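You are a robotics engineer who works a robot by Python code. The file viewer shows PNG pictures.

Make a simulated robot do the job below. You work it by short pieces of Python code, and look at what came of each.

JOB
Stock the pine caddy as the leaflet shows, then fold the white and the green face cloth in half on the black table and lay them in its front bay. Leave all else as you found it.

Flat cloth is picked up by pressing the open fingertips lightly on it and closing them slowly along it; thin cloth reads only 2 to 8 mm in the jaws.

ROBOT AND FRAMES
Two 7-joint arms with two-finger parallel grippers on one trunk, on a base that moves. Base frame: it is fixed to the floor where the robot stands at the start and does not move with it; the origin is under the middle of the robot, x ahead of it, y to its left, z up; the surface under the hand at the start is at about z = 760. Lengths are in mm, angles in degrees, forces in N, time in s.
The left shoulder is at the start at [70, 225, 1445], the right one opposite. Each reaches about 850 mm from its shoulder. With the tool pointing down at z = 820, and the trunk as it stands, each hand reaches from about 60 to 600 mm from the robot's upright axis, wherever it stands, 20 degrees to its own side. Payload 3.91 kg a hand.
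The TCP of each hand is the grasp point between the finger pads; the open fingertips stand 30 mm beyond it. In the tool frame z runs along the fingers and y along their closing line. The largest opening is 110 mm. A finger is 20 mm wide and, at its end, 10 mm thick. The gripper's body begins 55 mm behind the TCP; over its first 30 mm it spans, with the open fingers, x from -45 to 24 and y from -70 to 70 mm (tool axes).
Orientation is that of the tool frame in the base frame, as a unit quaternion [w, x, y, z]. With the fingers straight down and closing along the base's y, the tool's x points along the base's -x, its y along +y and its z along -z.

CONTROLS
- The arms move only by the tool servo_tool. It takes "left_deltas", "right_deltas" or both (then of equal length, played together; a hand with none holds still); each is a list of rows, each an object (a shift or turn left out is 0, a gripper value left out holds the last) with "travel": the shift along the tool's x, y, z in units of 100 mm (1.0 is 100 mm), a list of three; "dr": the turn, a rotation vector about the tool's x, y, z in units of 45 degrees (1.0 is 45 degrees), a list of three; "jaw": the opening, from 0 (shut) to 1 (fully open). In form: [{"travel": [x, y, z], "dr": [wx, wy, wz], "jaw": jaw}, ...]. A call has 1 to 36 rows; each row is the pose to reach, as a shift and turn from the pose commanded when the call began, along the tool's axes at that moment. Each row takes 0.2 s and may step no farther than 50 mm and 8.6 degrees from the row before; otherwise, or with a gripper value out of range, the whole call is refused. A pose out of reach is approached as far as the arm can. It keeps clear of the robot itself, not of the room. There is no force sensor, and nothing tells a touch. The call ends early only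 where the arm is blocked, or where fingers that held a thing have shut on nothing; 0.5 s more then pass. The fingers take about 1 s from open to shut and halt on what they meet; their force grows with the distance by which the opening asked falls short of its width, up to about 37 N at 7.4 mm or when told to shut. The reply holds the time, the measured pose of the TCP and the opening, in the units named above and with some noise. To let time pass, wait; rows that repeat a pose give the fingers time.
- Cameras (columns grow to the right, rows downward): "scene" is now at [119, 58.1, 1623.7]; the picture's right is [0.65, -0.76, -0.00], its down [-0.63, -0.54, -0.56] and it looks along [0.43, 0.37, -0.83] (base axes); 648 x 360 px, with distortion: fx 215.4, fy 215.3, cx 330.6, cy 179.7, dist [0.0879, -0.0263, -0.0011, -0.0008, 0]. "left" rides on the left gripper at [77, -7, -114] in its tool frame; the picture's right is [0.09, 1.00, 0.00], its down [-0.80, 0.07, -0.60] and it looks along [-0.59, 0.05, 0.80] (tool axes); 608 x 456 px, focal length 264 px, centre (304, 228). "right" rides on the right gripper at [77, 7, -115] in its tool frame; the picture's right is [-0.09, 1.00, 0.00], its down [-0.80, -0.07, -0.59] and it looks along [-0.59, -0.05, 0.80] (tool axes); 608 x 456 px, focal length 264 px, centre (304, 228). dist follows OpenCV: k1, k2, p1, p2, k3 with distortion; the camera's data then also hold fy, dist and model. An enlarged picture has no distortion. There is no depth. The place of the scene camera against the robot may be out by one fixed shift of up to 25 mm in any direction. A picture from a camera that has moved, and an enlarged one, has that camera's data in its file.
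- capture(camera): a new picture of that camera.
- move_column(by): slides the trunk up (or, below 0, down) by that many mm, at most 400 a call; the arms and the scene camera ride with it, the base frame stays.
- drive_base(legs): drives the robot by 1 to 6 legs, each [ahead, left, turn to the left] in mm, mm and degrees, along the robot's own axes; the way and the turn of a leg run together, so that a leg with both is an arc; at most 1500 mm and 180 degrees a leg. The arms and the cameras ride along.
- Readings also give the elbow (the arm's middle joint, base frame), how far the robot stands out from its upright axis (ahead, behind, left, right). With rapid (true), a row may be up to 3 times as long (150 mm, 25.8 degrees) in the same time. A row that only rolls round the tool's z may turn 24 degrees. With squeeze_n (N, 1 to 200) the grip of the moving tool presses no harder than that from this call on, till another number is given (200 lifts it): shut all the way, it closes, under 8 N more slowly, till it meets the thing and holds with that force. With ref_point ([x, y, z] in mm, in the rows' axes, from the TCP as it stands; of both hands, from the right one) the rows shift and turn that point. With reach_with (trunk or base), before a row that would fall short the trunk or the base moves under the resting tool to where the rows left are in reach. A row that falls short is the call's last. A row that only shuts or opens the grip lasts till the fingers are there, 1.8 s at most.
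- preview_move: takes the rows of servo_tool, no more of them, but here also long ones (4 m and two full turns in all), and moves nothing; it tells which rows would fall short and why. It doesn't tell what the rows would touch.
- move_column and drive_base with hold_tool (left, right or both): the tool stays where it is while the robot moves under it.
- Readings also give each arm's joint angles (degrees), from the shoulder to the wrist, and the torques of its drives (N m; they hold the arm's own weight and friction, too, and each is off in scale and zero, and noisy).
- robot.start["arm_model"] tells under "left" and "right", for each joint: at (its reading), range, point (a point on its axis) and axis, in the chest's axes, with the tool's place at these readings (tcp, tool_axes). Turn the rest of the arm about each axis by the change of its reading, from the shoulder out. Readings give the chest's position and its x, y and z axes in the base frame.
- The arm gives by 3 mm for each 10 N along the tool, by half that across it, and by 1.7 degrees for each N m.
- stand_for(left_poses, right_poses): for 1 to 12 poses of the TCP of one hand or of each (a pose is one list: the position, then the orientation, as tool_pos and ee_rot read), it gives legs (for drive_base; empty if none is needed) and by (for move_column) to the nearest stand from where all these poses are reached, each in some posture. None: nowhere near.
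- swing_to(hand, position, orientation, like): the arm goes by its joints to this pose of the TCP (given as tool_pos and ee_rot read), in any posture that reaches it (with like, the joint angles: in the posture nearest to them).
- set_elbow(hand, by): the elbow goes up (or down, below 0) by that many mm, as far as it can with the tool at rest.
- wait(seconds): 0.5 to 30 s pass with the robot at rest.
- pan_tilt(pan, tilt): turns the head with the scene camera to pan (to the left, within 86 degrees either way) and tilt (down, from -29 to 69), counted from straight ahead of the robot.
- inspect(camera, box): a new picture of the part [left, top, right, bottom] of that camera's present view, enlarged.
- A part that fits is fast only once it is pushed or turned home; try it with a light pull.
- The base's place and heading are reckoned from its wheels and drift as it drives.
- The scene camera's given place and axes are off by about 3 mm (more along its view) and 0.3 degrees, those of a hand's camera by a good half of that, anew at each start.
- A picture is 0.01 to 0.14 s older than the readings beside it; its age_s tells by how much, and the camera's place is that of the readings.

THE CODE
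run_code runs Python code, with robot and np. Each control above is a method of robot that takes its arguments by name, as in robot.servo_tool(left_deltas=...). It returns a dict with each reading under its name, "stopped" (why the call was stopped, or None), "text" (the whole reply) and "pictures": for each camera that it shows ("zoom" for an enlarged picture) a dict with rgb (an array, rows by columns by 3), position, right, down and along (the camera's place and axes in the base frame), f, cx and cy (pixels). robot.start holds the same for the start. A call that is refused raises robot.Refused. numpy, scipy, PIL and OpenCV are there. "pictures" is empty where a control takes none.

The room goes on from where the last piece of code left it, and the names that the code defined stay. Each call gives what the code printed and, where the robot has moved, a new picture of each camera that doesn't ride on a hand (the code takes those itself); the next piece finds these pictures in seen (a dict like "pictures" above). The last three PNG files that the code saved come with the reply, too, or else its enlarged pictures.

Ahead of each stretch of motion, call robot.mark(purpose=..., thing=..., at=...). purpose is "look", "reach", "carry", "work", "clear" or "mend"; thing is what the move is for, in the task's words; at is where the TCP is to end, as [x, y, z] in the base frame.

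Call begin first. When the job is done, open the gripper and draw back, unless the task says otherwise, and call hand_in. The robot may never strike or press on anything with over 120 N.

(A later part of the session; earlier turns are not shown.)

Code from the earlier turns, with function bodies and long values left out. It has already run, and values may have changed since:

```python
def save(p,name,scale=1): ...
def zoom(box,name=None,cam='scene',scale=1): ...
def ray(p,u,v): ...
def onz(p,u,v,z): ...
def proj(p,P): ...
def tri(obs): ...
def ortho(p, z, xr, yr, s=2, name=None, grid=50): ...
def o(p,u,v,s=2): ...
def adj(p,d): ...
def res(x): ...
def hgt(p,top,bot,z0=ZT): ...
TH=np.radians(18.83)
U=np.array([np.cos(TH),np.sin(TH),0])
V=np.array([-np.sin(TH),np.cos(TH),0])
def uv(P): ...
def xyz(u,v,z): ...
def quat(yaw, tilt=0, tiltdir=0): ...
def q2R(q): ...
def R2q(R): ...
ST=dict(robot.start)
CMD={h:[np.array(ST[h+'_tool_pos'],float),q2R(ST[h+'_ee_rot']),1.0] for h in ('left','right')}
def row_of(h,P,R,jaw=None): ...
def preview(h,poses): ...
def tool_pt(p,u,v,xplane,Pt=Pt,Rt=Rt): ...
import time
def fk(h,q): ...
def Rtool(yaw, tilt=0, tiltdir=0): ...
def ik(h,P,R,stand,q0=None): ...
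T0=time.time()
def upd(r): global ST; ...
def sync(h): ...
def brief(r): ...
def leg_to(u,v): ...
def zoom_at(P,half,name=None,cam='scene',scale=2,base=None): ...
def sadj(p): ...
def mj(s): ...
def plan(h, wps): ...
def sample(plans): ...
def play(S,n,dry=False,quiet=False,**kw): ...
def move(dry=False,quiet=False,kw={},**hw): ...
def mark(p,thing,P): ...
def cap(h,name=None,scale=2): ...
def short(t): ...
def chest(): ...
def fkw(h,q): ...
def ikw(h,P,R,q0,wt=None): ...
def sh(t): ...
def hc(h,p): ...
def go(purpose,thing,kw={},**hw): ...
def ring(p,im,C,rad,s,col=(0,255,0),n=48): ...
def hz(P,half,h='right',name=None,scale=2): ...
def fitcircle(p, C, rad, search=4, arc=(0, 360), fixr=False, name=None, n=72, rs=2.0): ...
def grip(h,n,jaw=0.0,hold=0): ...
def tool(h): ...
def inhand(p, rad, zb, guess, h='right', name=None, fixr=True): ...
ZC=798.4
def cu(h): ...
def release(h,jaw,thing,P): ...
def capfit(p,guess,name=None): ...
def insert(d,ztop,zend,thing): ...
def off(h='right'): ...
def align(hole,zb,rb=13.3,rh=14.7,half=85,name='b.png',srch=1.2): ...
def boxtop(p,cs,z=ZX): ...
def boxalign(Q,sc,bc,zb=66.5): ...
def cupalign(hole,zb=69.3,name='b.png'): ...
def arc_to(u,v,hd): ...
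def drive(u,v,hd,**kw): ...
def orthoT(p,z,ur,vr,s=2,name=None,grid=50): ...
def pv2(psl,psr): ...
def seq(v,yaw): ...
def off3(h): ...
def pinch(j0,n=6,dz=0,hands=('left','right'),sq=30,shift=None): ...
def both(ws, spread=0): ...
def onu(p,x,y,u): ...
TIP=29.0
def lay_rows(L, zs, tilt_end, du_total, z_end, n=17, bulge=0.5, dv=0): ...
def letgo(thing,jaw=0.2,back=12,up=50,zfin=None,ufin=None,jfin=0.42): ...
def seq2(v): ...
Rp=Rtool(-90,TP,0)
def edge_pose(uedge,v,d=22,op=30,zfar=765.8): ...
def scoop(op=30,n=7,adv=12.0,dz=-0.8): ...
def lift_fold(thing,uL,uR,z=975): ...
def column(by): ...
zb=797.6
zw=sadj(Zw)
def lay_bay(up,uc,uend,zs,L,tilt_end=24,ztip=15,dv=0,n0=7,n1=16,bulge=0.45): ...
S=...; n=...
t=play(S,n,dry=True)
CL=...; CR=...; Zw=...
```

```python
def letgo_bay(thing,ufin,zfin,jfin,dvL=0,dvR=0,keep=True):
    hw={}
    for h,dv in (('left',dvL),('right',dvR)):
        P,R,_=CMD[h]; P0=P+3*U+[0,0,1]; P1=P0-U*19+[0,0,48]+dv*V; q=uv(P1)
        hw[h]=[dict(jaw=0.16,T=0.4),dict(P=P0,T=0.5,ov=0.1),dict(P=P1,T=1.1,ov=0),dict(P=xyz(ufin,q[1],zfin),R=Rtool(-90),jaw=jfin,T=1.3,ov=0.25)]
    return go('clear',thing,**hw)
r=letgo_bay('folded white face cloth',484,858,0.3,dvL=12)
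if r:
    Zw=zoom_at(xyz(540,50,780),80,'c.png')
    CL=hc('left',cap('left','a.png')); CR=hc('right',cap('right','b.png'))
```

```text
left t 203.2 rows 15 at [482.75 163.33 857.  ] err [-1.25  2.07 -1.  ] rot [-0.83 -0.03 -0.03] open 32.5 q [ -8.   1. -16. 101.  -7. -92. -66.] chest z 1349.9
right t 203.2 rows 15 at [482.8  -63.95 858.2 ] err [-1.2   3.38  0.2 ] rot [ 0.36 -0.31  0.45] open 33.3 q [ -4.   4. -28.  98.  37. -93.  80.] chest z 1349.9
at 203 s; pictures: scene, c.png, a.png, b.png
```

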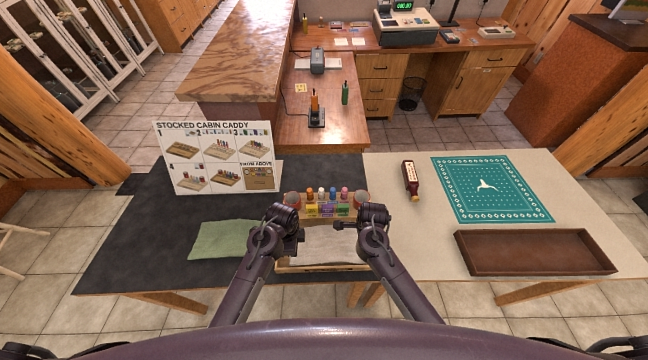

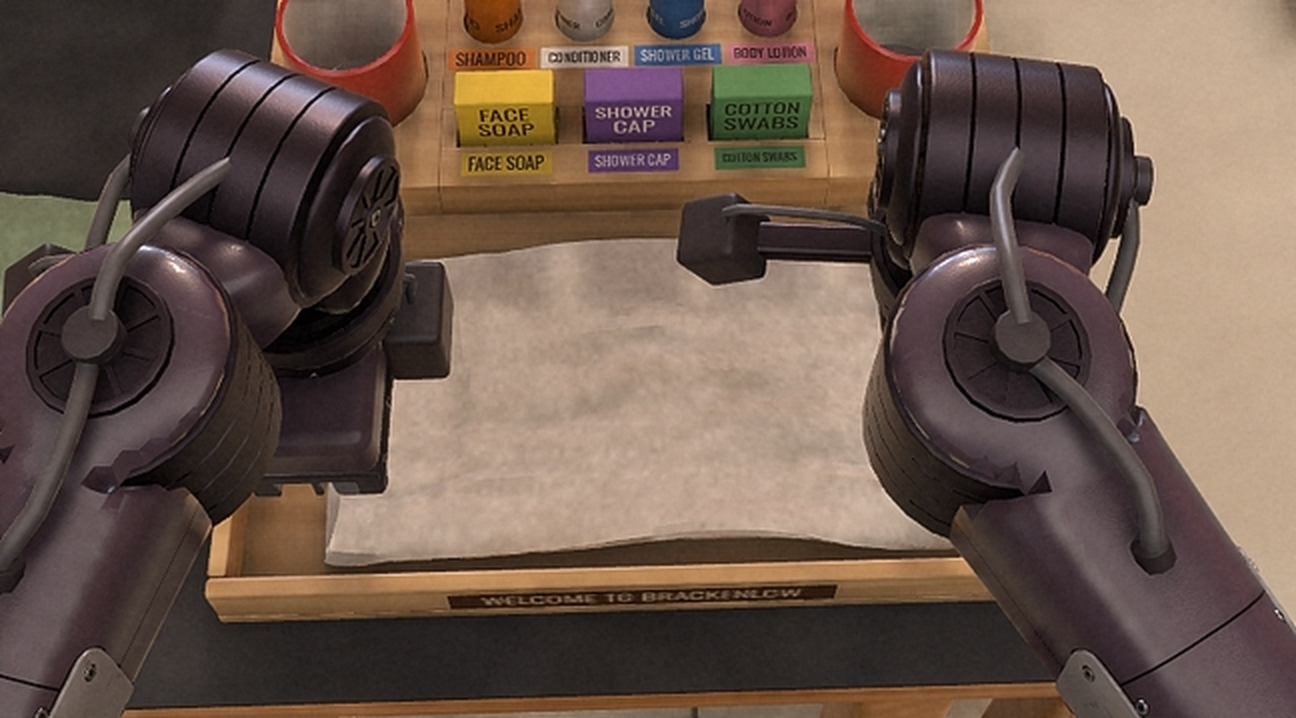

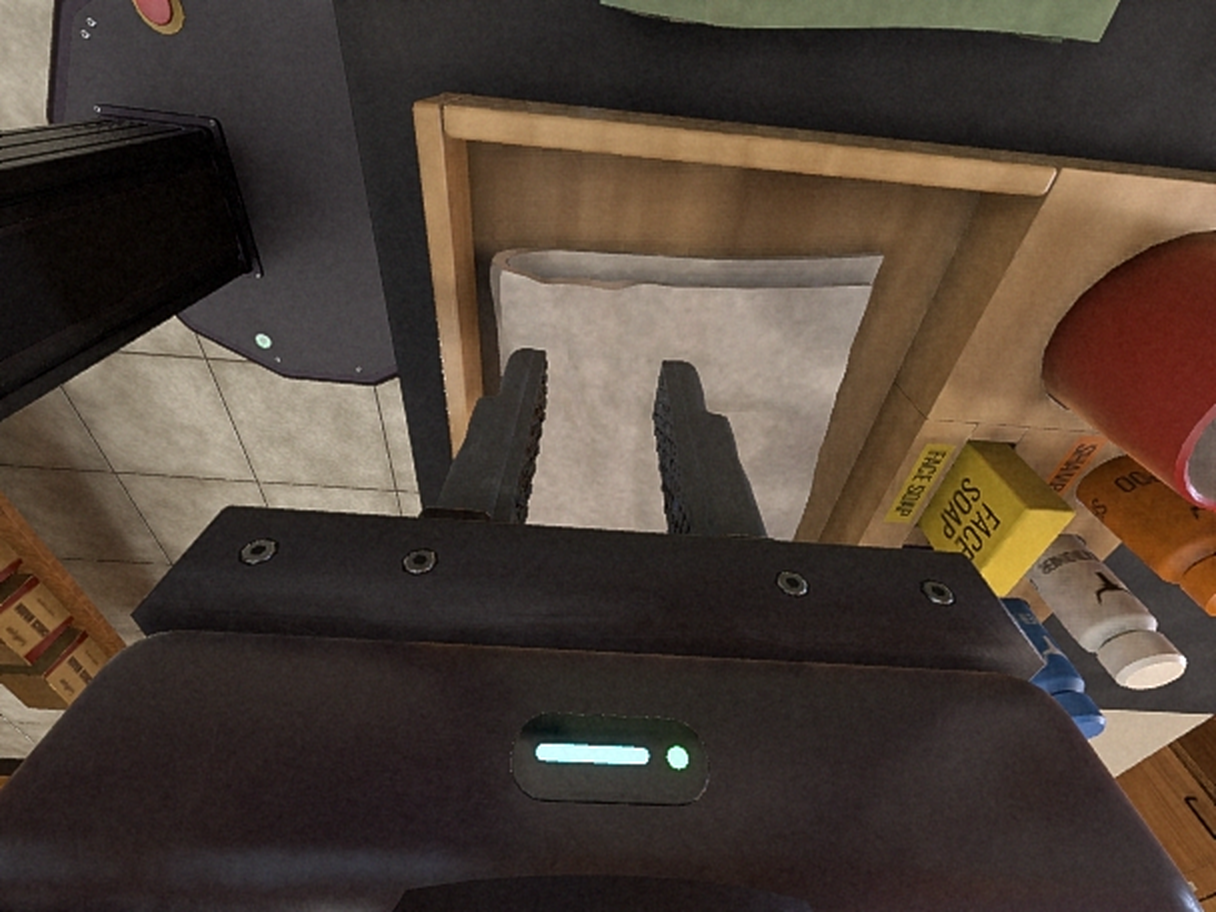

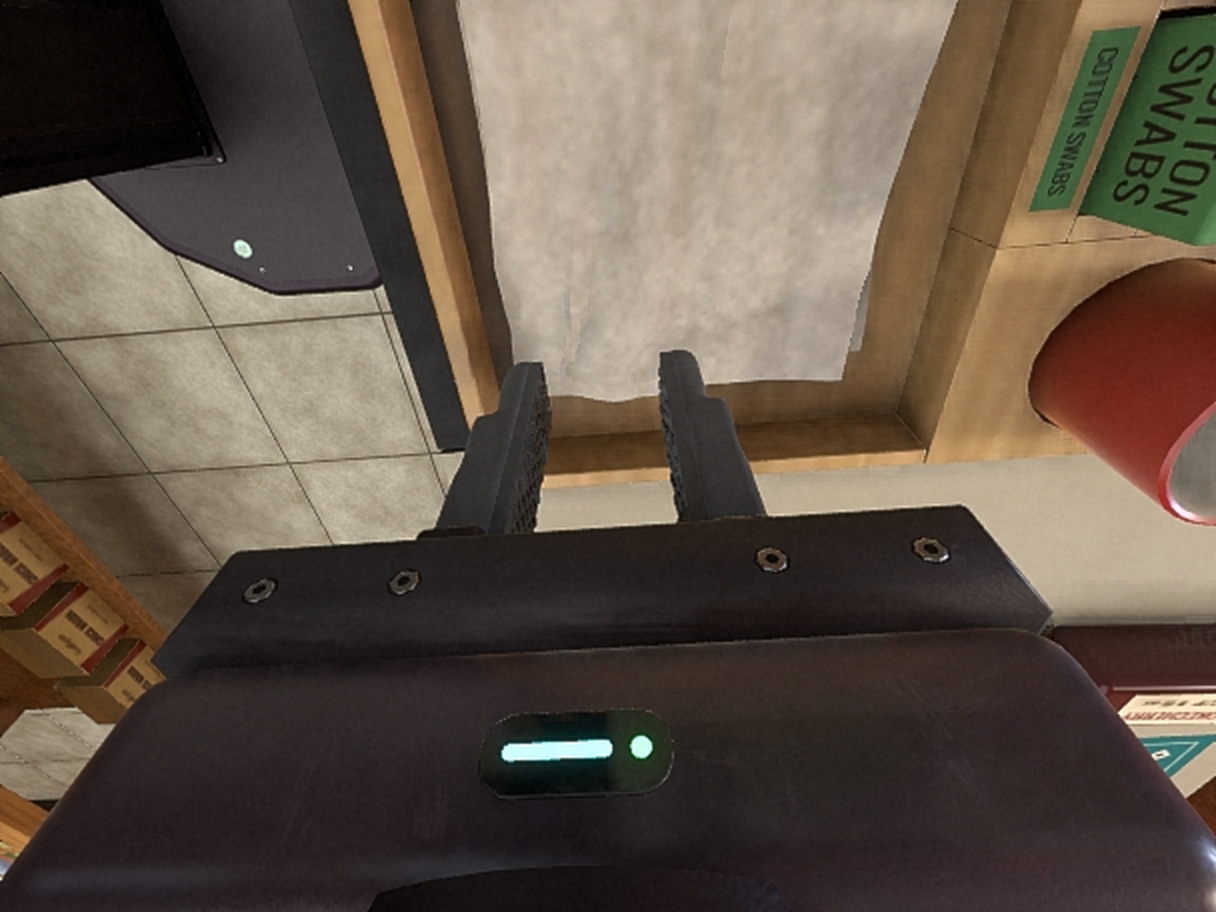

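```python
print('white in bay',[uv(onz(CL,x/2,y/2,z)) for x,y,z in [(492,265,777),(883,256,773),(870,288,779)]],[uv(onz(CR,x/2,y/2,z)) for x,y,z in [(520,385,777),(842,380,779),(860,350,773)]])
g=uv(onz(CL,602/2,4/2,769)); print('green right fold corner',g)
b=ST['robot x, y, heading']; q=uv(b[:2]+[0]); sh_=g[1]+28-uv(ST['right_tool_pos'])[1]
mark('reach','folded green face cloth',CMD['right'][0]+sh_*V)
r=drive(q[0],q[1]+sh_/1.012,b[2]-np.degrees(TH)); brief(r)
CL=hc('left',cap('left','a.png')); CR=hc('right',cap('right','b.png'))
```

```text
white in bay [array([444.54, 177.49, 777.  ]), array([583.68, 191.54, 773.  ]), array([580.34, 181.75, 779.  ])] [array([446.14, -89.83, 777.  ]), array([577.6, -97.4, 779. ]), array([585.17, -87.56, 773.  ])]
green right fold corner [477.73 251.56 769.  ]
drive t 205.7 None [ 87.64 391.15   0.  ] -1.3299999999999983
t 205.7 stopped None base [-43.3, 398.5, 17.5] chest [-38.7, 399.0, 1349.9]
  left [483.31 501.13 857.2 ] open 32.5 q [-8.5, 1.3, -15.6, 101.3, -6.9, -92.4, -66.6]
  right [482.28 273.16 857.5 ] open 33.3 q [-3.9, 4.0, -28.3, 98.3, 37.0, -93.0, 80.1]
at 206 s; pictures: scene, a.png, b.png
```

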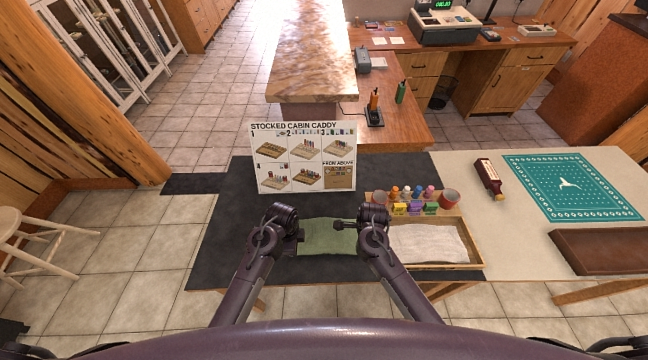

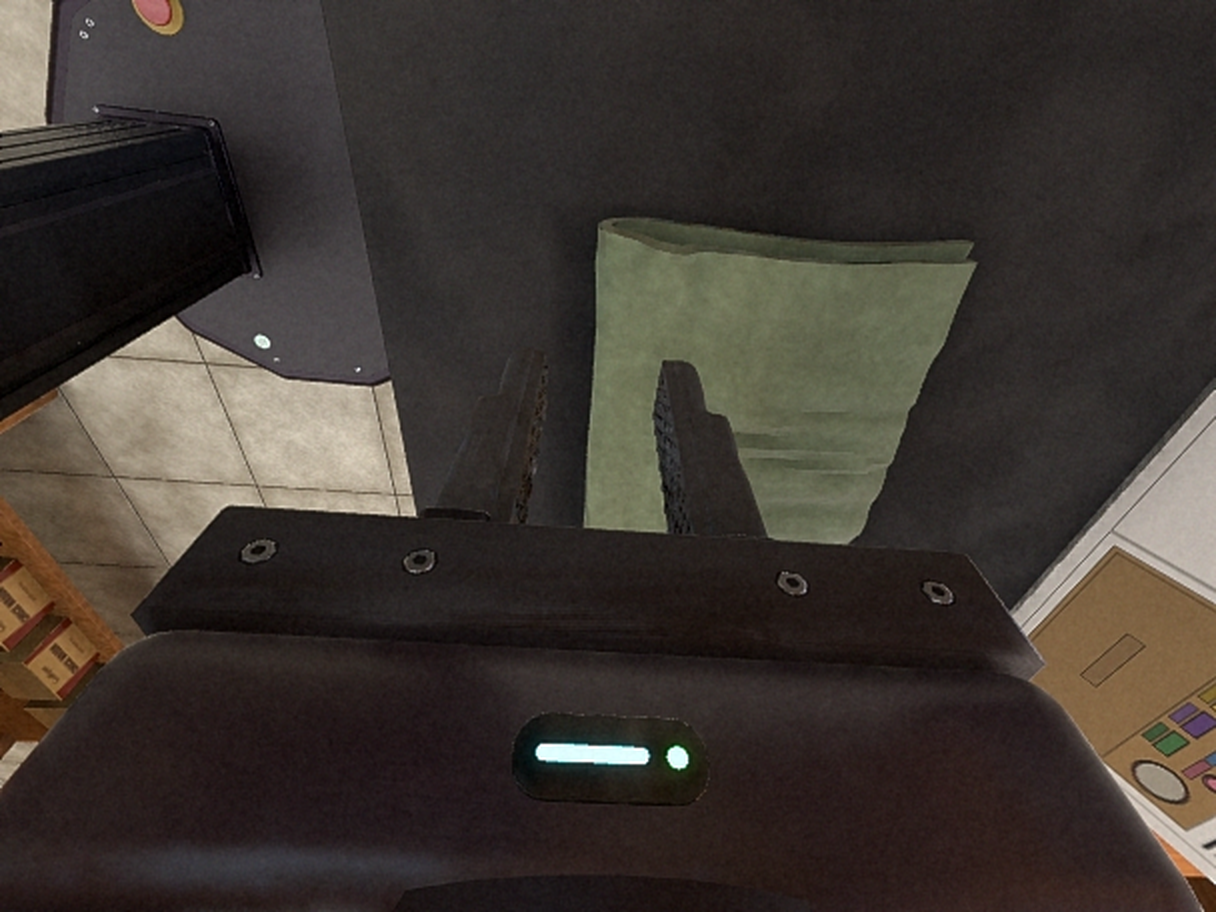

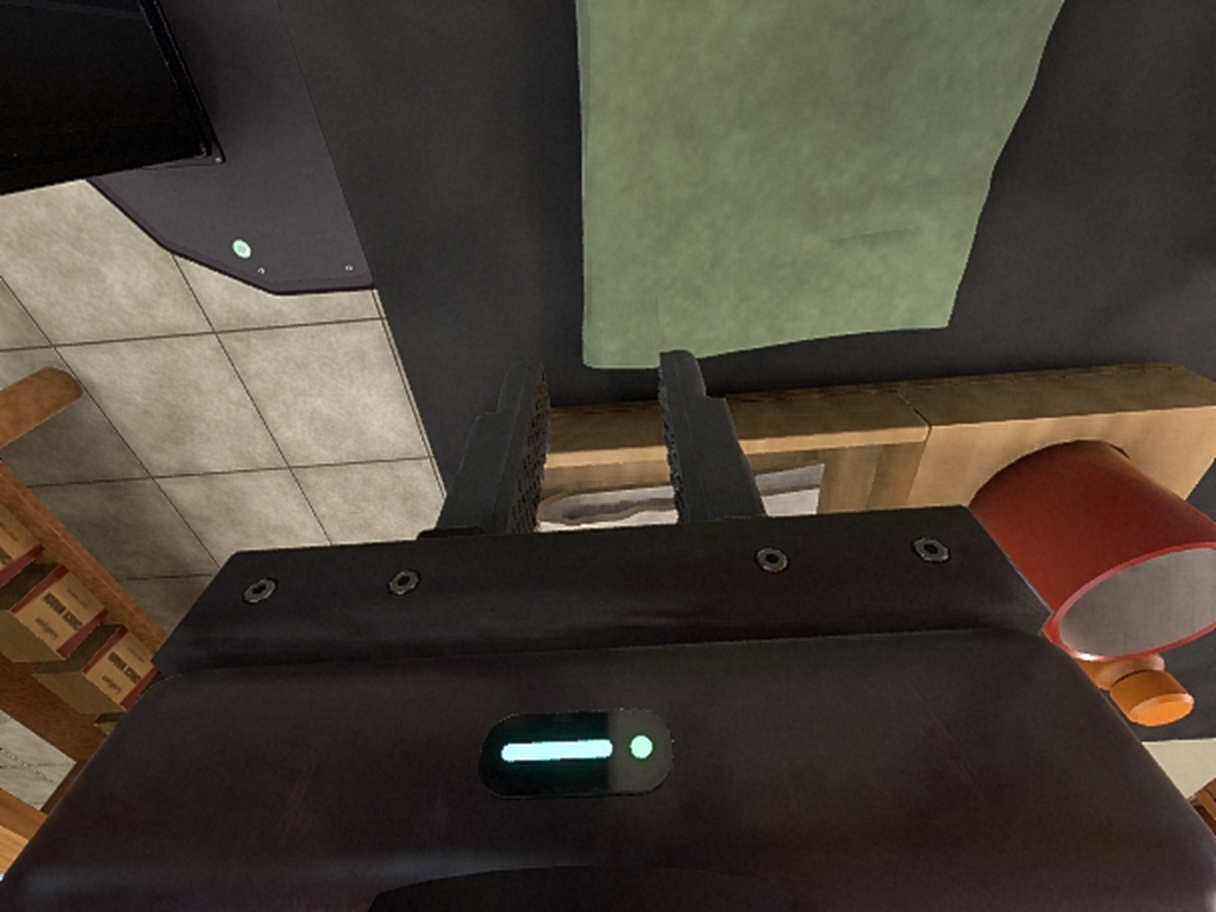

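```python
eL=np.array([uv(onz(CL,x/2,y/2,768)) for x,y in [(598,232),(596,280),(594,340),(590,410)]]); eR=np.array([uv(onz(CR,x/2,y/2,768)) for x,y in [(583,362),(583,310),(582,260),(582,180)]])
print(eL,eR,'far',uv(onz(CL,973/2,241/2,765)),uv(onz(CL,976/2,262/2,771)),uv(onz(CR,947/2,326/2,771)))
vL,vR=eL[0,1]-25,eR[0,1]+28
uL=np.interp(vL,eL[::-1,1],eL[::-1,0]); uR=np.interp(vR,eR[:,1],eR[:,0])
oL,oR=off3('left'),off3('right'); print(uv(oL),uv(oR))
TL=edge_pose(uL,vL,d=21)+oL*[1,1,0]+[0,0,0.5]; TR=edge_pose(uR,vR,d=24)+oR*[1,1,0]+[0,0,0.2]; print(uv(TL),uv(TR))
r=go('reach','folded green face cloth',left=[dict(P=TL+[0,0,14],R=Rp,jaw=29/110,T=1.0),dict(P=TL,T=0.8,ov=0.2)],right=[dict(P=TR+[0,0,14],R=Rp,jaw=29/110,T=1.0),dict(P=TR,T=0.8,ov=0.2)])
a=hz(np.array(ST['left_tool_pos'])+[0,0,-25],100,'left','a.png'); b=hz(np.array(ST['right_tool_pos'])+[0,0,-25],100,'right','b.png')
```

```text
[[481.9  527.5  768.  ]
 [482.39 510.23 768.  ]
 [483.27 485.78 768.  ]
 [483.75 452.18 768.  ]] [[471.94 251.63 768.  ]
 [474.45 273.9  768.  ]
 [476.22 292.98 768.  ]
 [479.23 319.5  768.  ]] far [619.63 535.05 765.  ] [620.3  529.34 771.  ] [617.78 256.11 771.  ]
[ 1.24 -2.08  0.99] [ 1.19 -3.39 -0.21]
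[486.01 500.43 792.93] [481.28 276.24 792.63]
left t 207.7 rows 8 at [484.85 503.77 793.5 ] err [-1.17  3.35  0.57] rot [-0.86 -0.08  0.13] open 29.4 q [ -9.   8. -22.  94.  -4. -74. -62.] chest z 1350.0
right t 207.7 rows 8 at [480.19 282.53 794.2 ] err [-1.09  6.29  1.57] rot [ 0.33 -0.36  0.21] open 30.2 q [-11.  -4. -22.  91.  32. -72.  77.] chest z 1350.0
at 208 s; pictures: scene, a.png, b.png
```

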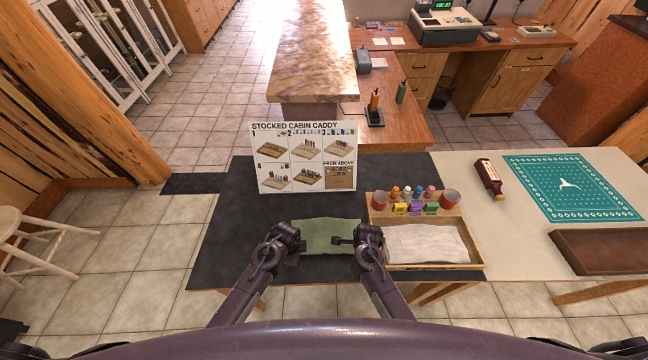

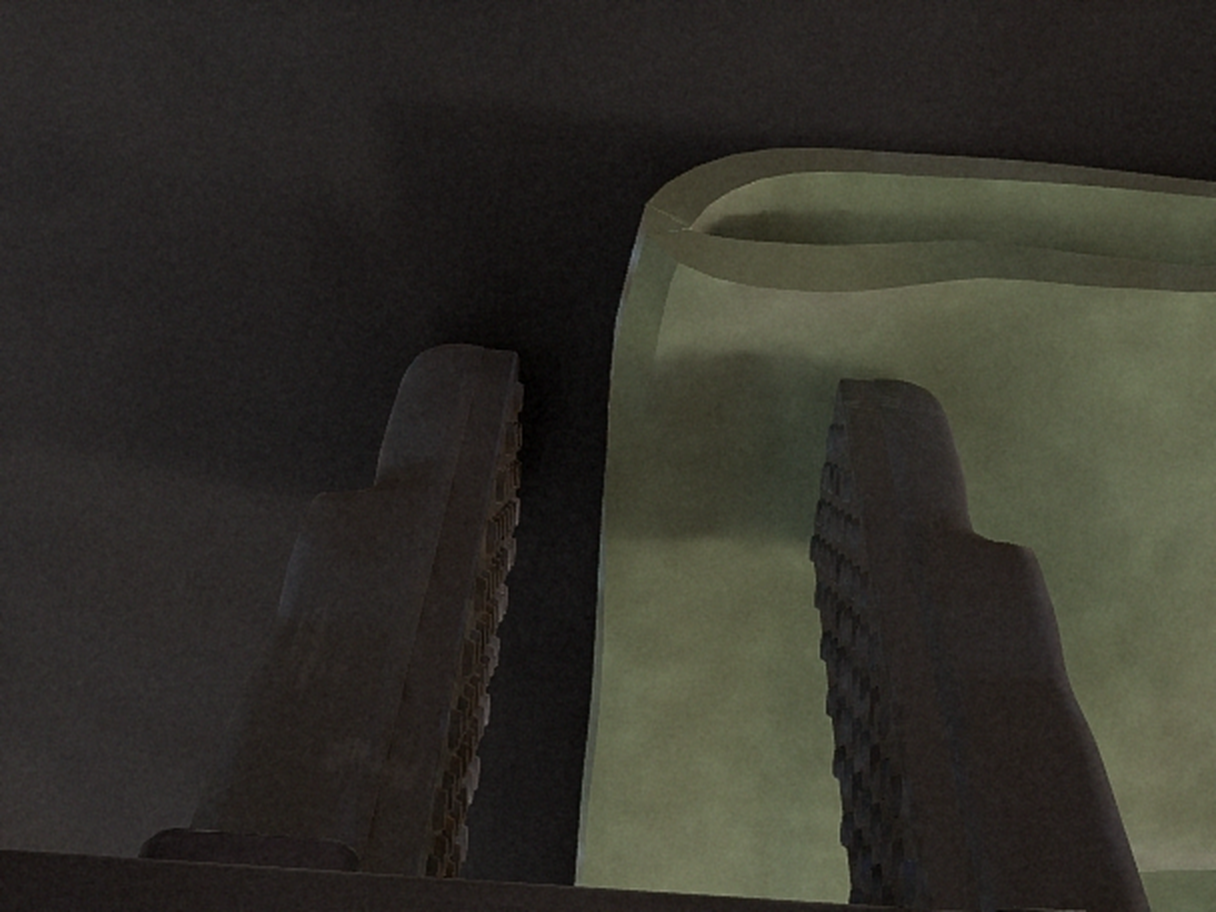

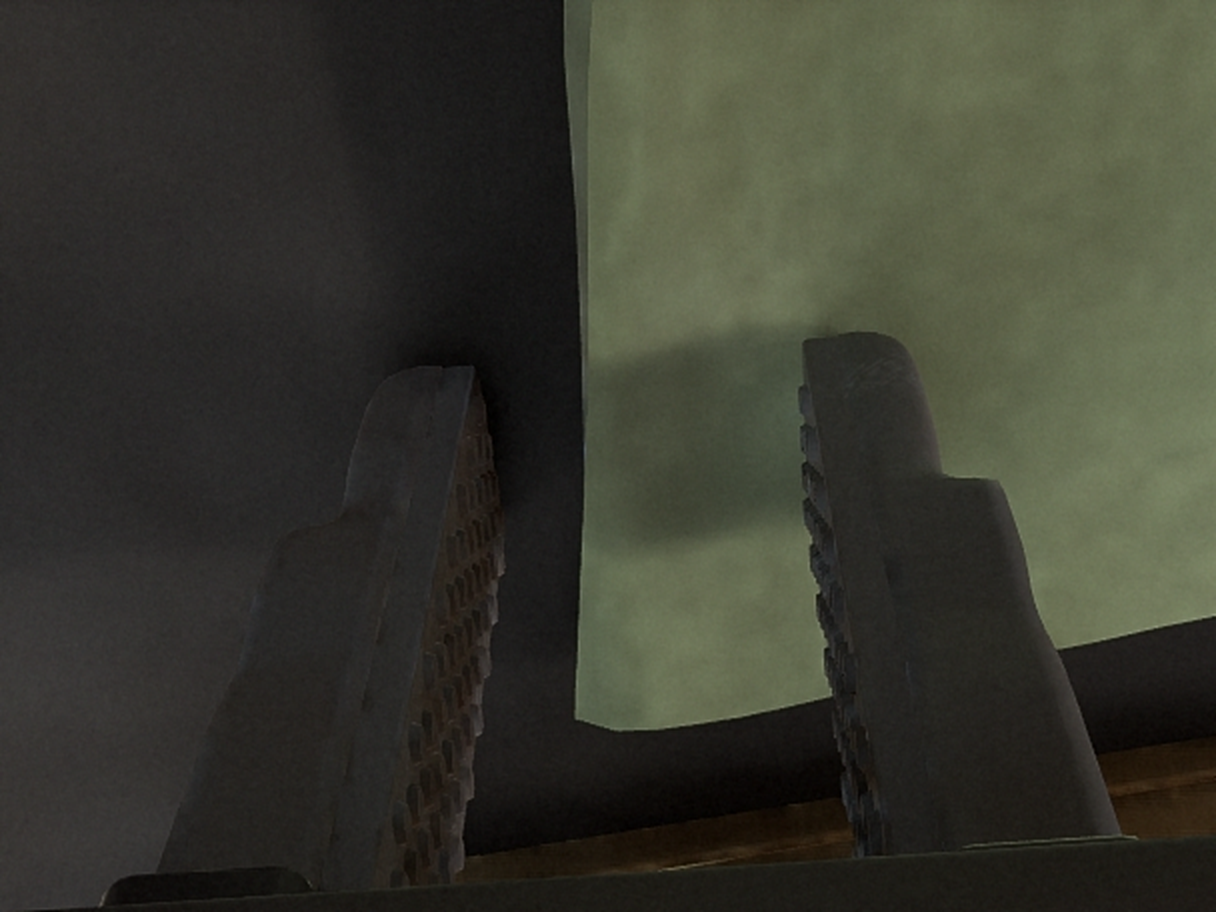

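```python
mark('reach','folded green face cloth',CMD['right'][0]+12*U)
r=scoop(op=29.5,adv=11.5,dz=-0.6)
a=hz(np.array(ST['left_tool_pos'])+[0,0,-25],130,'left','a.png'); b=hz(np.array(ST['right_tool_pos'])+[0,0,-25],130,'right','b.png')
CL=hc('left',cap('left','c.png')); print(ST['robot x, y, heading'],ST['chest position'])
```

```text
left t 210.0 rows 10 at [493.19 503.46 794.4 ] err [-4.32  3.03  2.07] rot [-0.92  0.01  0.12] open 4.9 q [ -8.   7. -21.  92.  -5. -74. -62.] chest z 1350.0
right t 210.0 rows 10 at [488.86 283.8  795.1 ] err [-3.92  7.56  3.07] rot [ 0.34 -0.2   0.37] open 4.7 q [ -9.  -4. -21.  89.  32. -72.  77.] chest z 1350.0
[-45.4, 398.0, 17.7] [-43.7, 401.1, 1350.0]
at 210 s; pictures: scene, a.png, b.png, c.png
```

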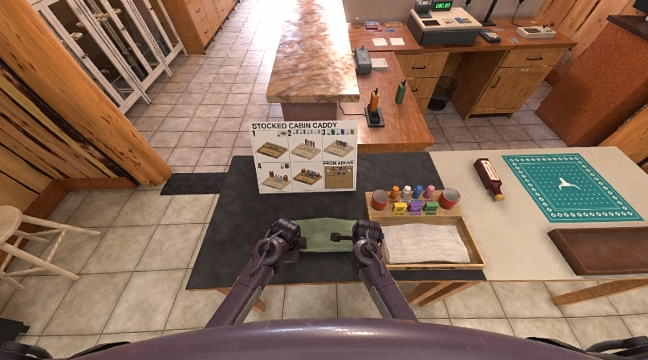

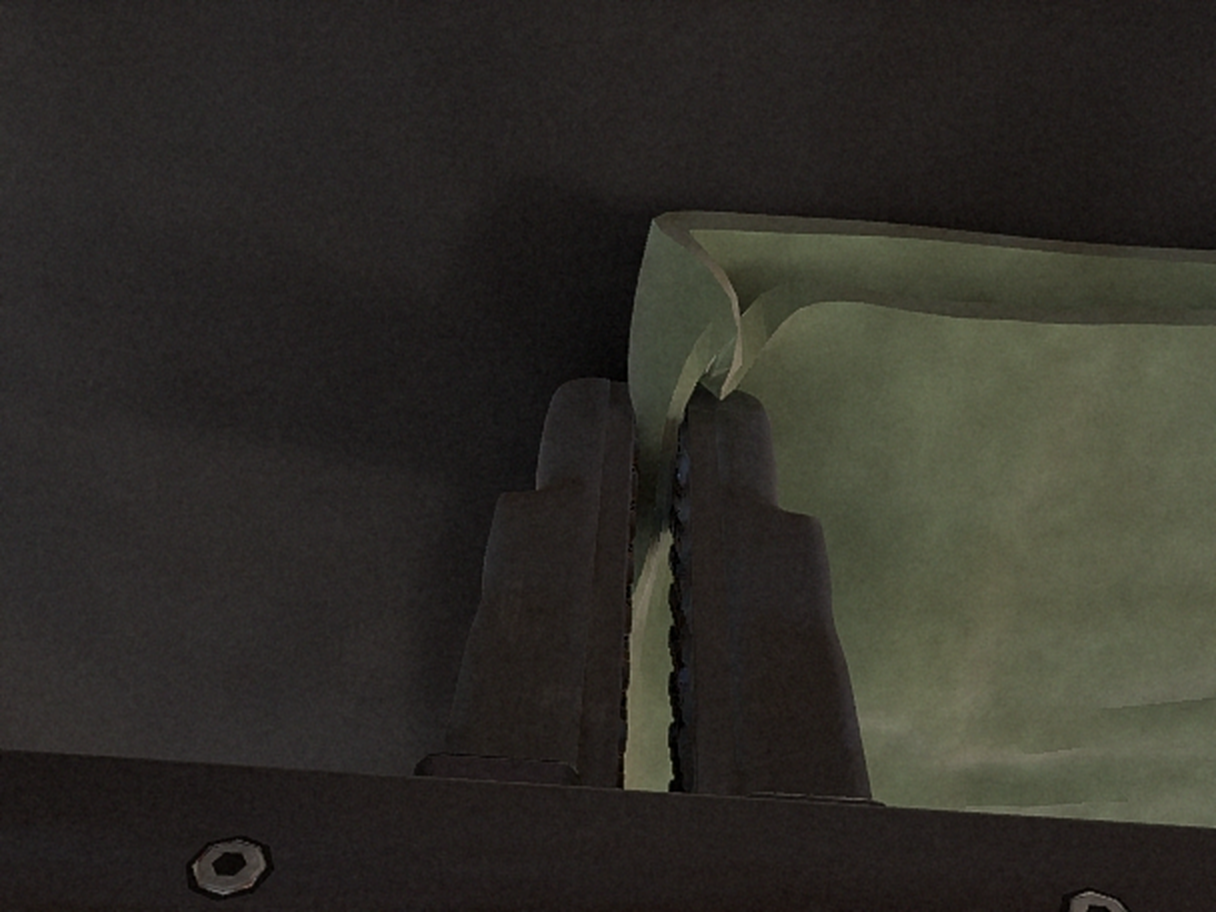

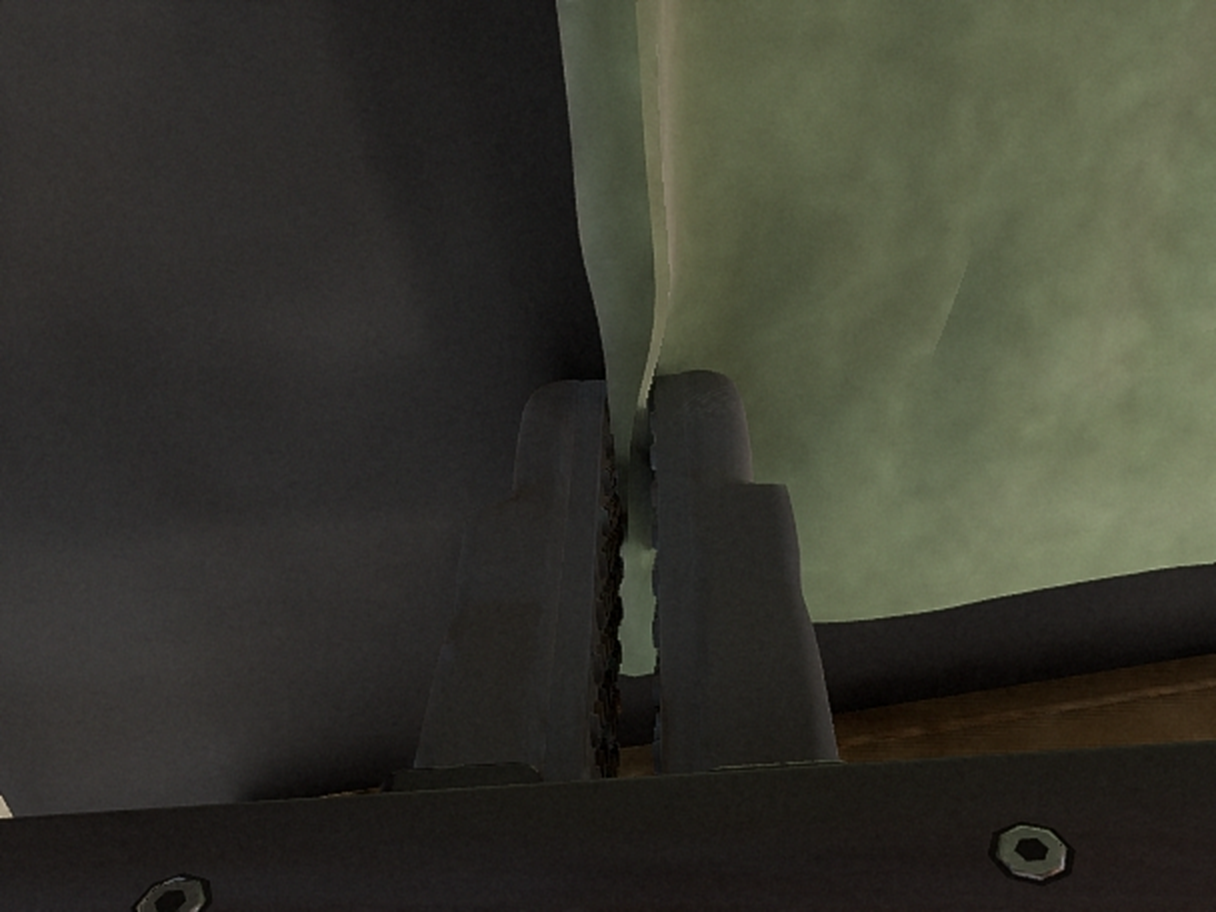

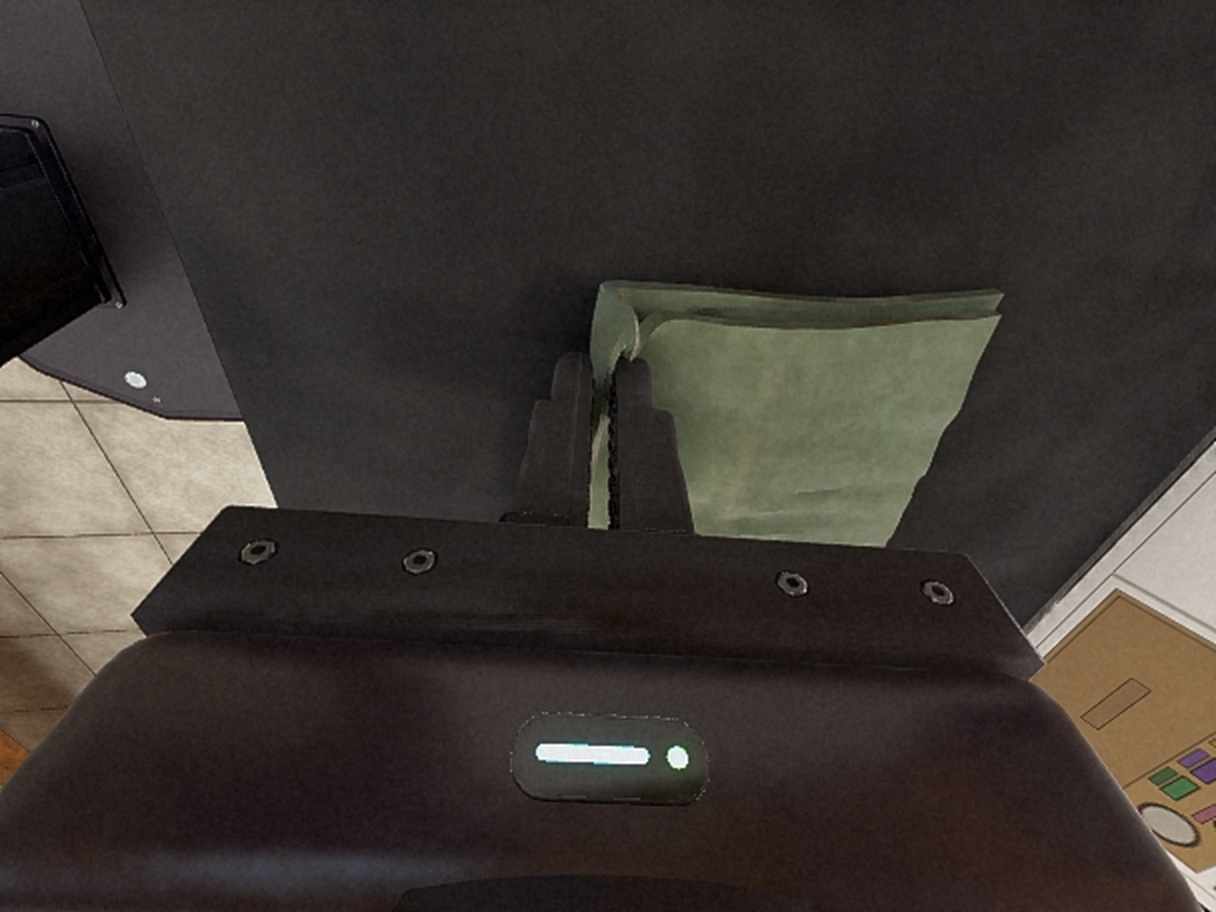

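```python
hw={}
for h,uu,dv in (('left',580,0),('right',577,2)):
    q=uv(CMD[h][0]); hw[h]=[dict(P=xyz(q[0],q[1]+dv,996),T=2.6),dict(P=xyz(uu,q[1]+dv,996),R=Rtool(-90),T=2.4,ov=2.4)]
r=go('carry','folded green face cloth',**hw)
if r:
    Zw=zoom_at(xyz(580,395,880),90,'c.png')
    a=hz(np.array(ST['left_tool_pos'])+[0,0,-70],130,'left','a.png'); CR=hc('right',cap('right','b.png'))
```

```text
left t 213.0 rows 13 at [578.6  506.35 994.8 ] err [-1.4   5.92 -1.2 ] rot [-0.89  0.07  0.13] open 4.4 q [  12.   -7.   -9.  100.  -10. -113.  -70.] chest z 1349.9
right t 213.0 rows 13 at [575.52 284.15 997.4 ] err [-1.48  5.91  1.4 ] rot [ 0.52 -0.33  0.39] open 4.4 q [  20.    5.  -31.   97.   36. -115.   83.] chest z 1349.9
at 214 s; pictures: scene, c.png, a.png, b.png
```

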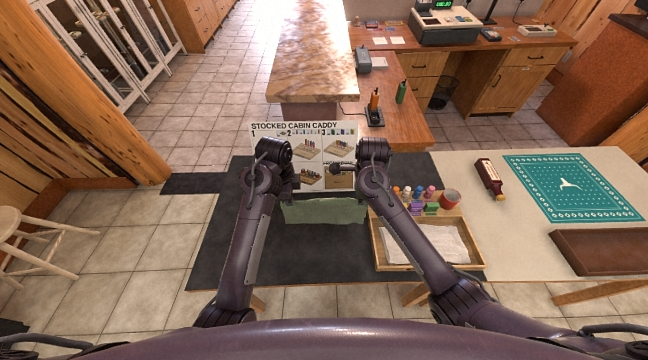

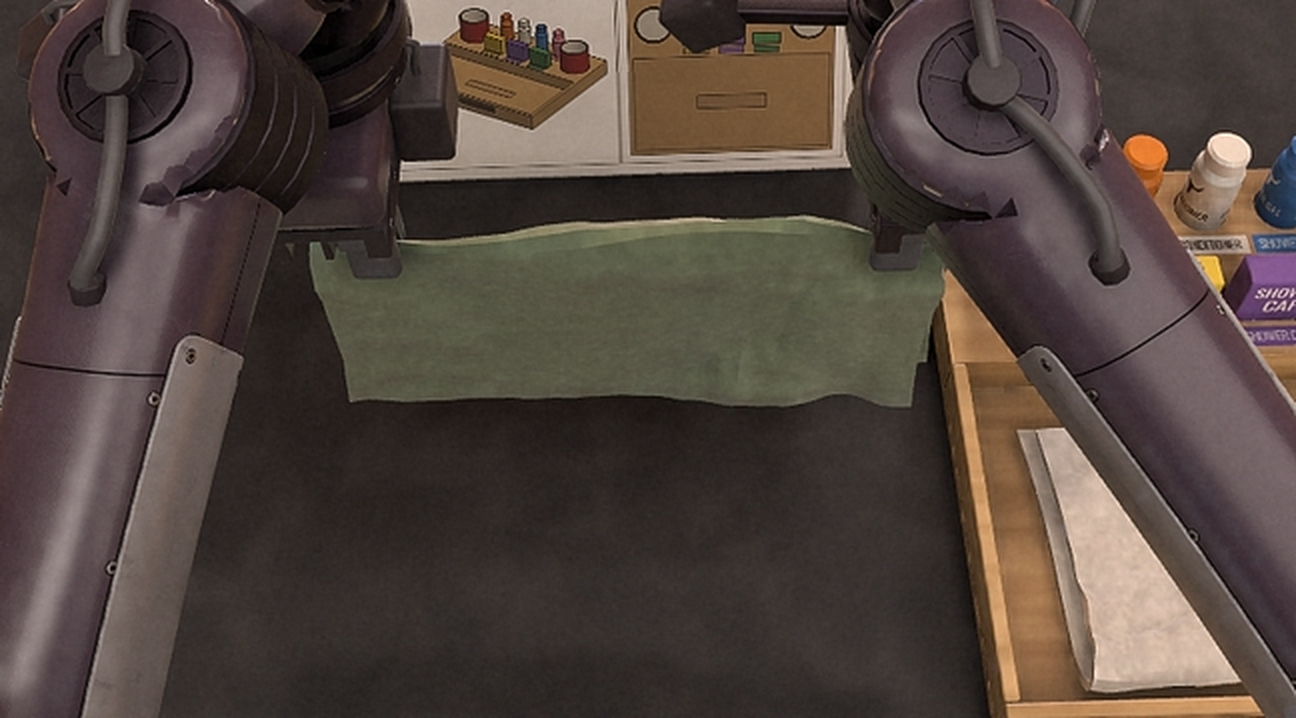

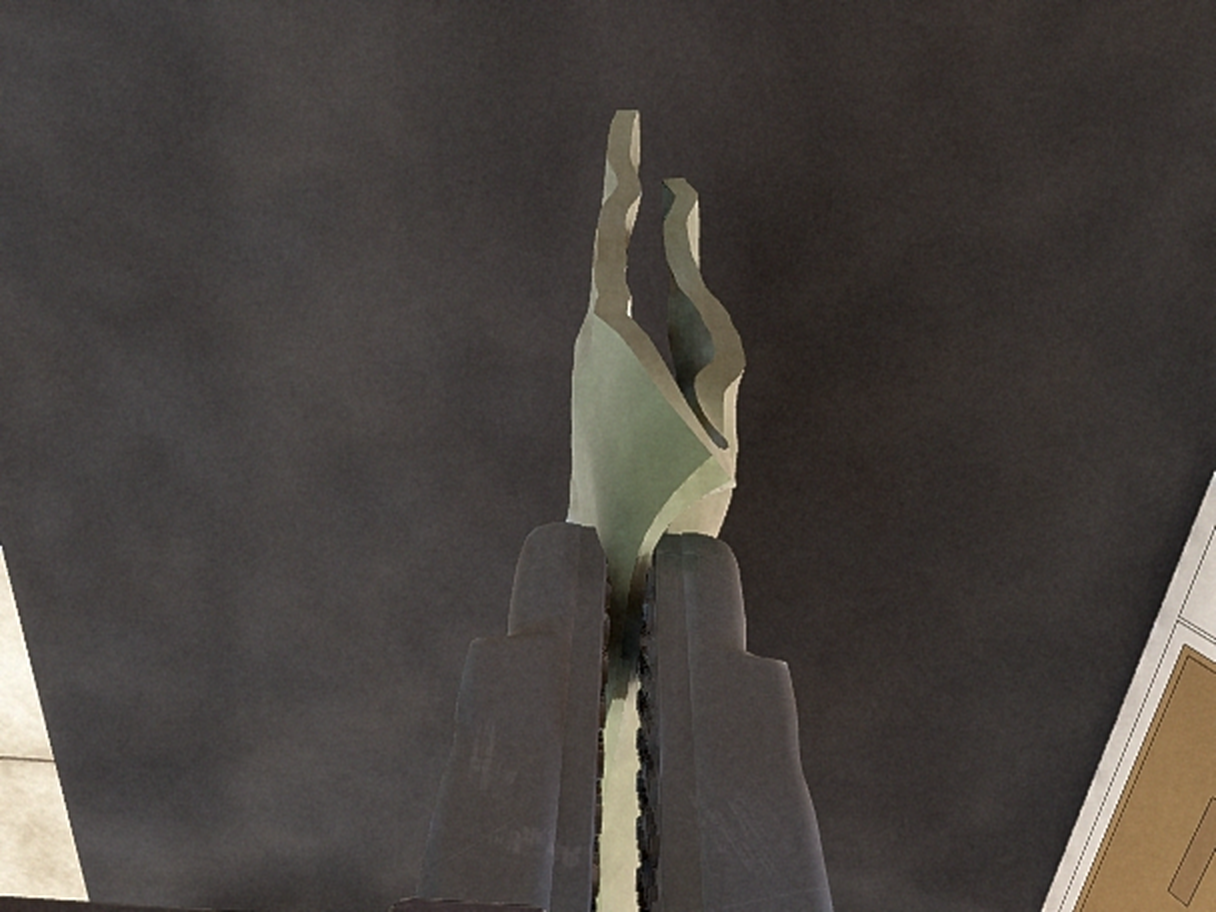

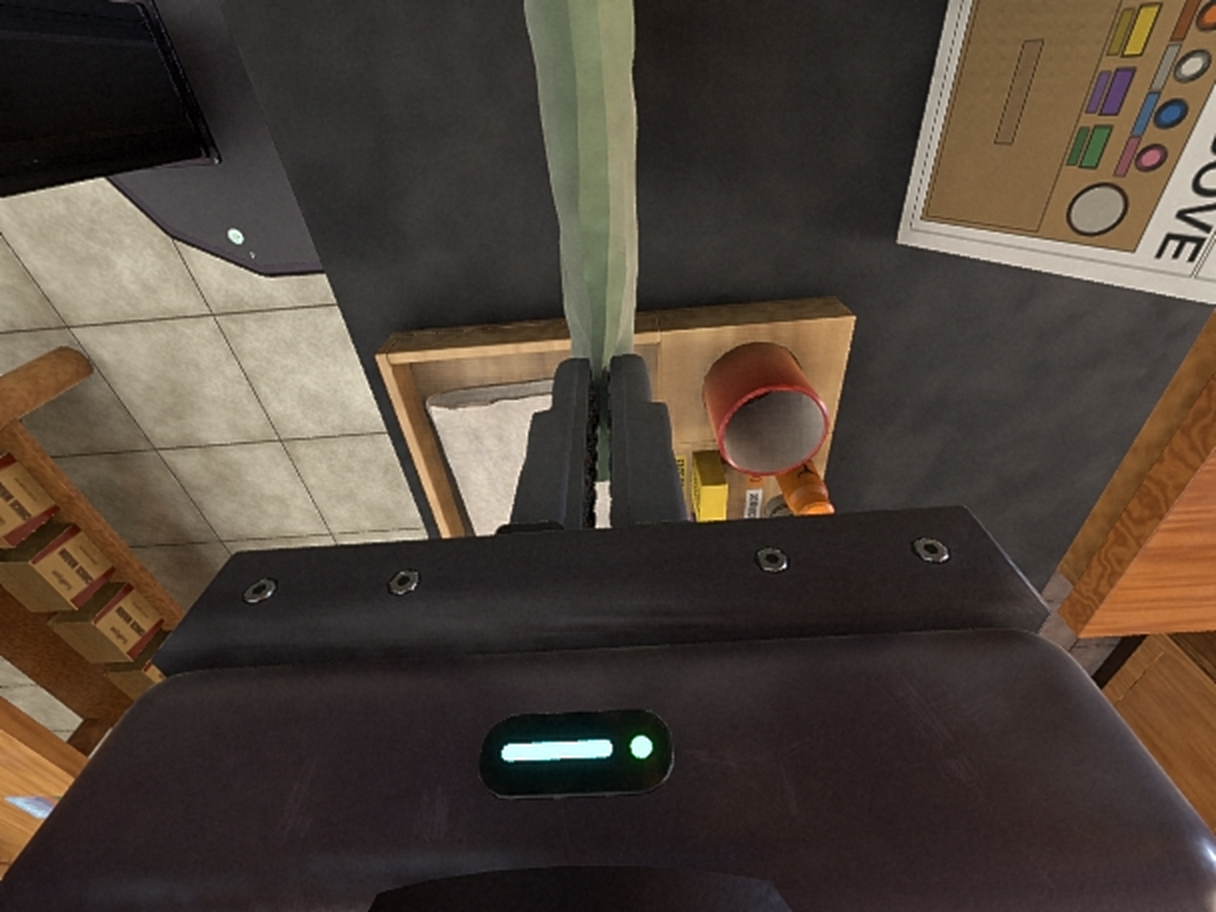

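```python
cf=uv(onz(CR,855/2,316/2,ZC)); cn=uv(onz(CR,375/2,355/2,797.6)); print(cf,cn)
zw=sadj(Zw); tl=np.array(ST['left_tool_pos'])+[0,0,-TIP]-5*U; tr=np.array(ST['right_tool_pos'])+[0,0,-TIP]-5*U
e=(onz(zw,377/2,278/2,tl[2])-tl+onz(zw,895/2,270/2,tr[2])-tr)/2; z2=dict(zw); z2['position']=zw['position']-e
X,er=tri([o(z2,351,402),o(a,625,111)]); print('left corner',uv(X),er,[uv(onu(z2,x/2,y/2,574)) for x,y in [(911,407),(630,397)]])
sh_=((cf[1]+cn[1])/2-177.8)-393.5
b=ST['robot x, y, heading']; q=uv(b[:2]+[0])
mark('carry','folded green face cloth',CMD['right'][0]+sh_*V)
r=drive(q[0]+2,q[1]+sh_/1.015,b[2]-np.degrees(TH)+0.4); brief(r)
Zw=zoom_at(xyz(560,50,820),90,'c.png')
CL=hc('left',cap('left','a.png')); CR=hc('right',cap('right','b.png'))
```

```text
[725.43 227.03 798.4 ] [423.98 226.39 797.6 ]
left corner [578.43 538.82 840.32] [1.4129810117517503, 1.412981011751559] [array([574.  , 260.41, 828.9 ]), array([574.  , 400.29, 848.23])]
drive t 216.9 None [90.58 51.52  0.  ] -0.7299999999999969
t 216.9 stopped None base [69.1, 78.0, 18.1] chest [71.6, 83.0, 1349.9]
  left [578.36 173.2  994.7 ] open 4.4 q [11.9, -6.7, -8.5, 100.5, -9.9, -113.1, -69.8]
  right [577.04 -49.39 997.4 ] open 4.4 q [19.5, 5.4, -31.2, 97.1, 36.4, -115.1, 83.5]
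at 217 s; pictures: scene, c.png, a.png, b.png
```

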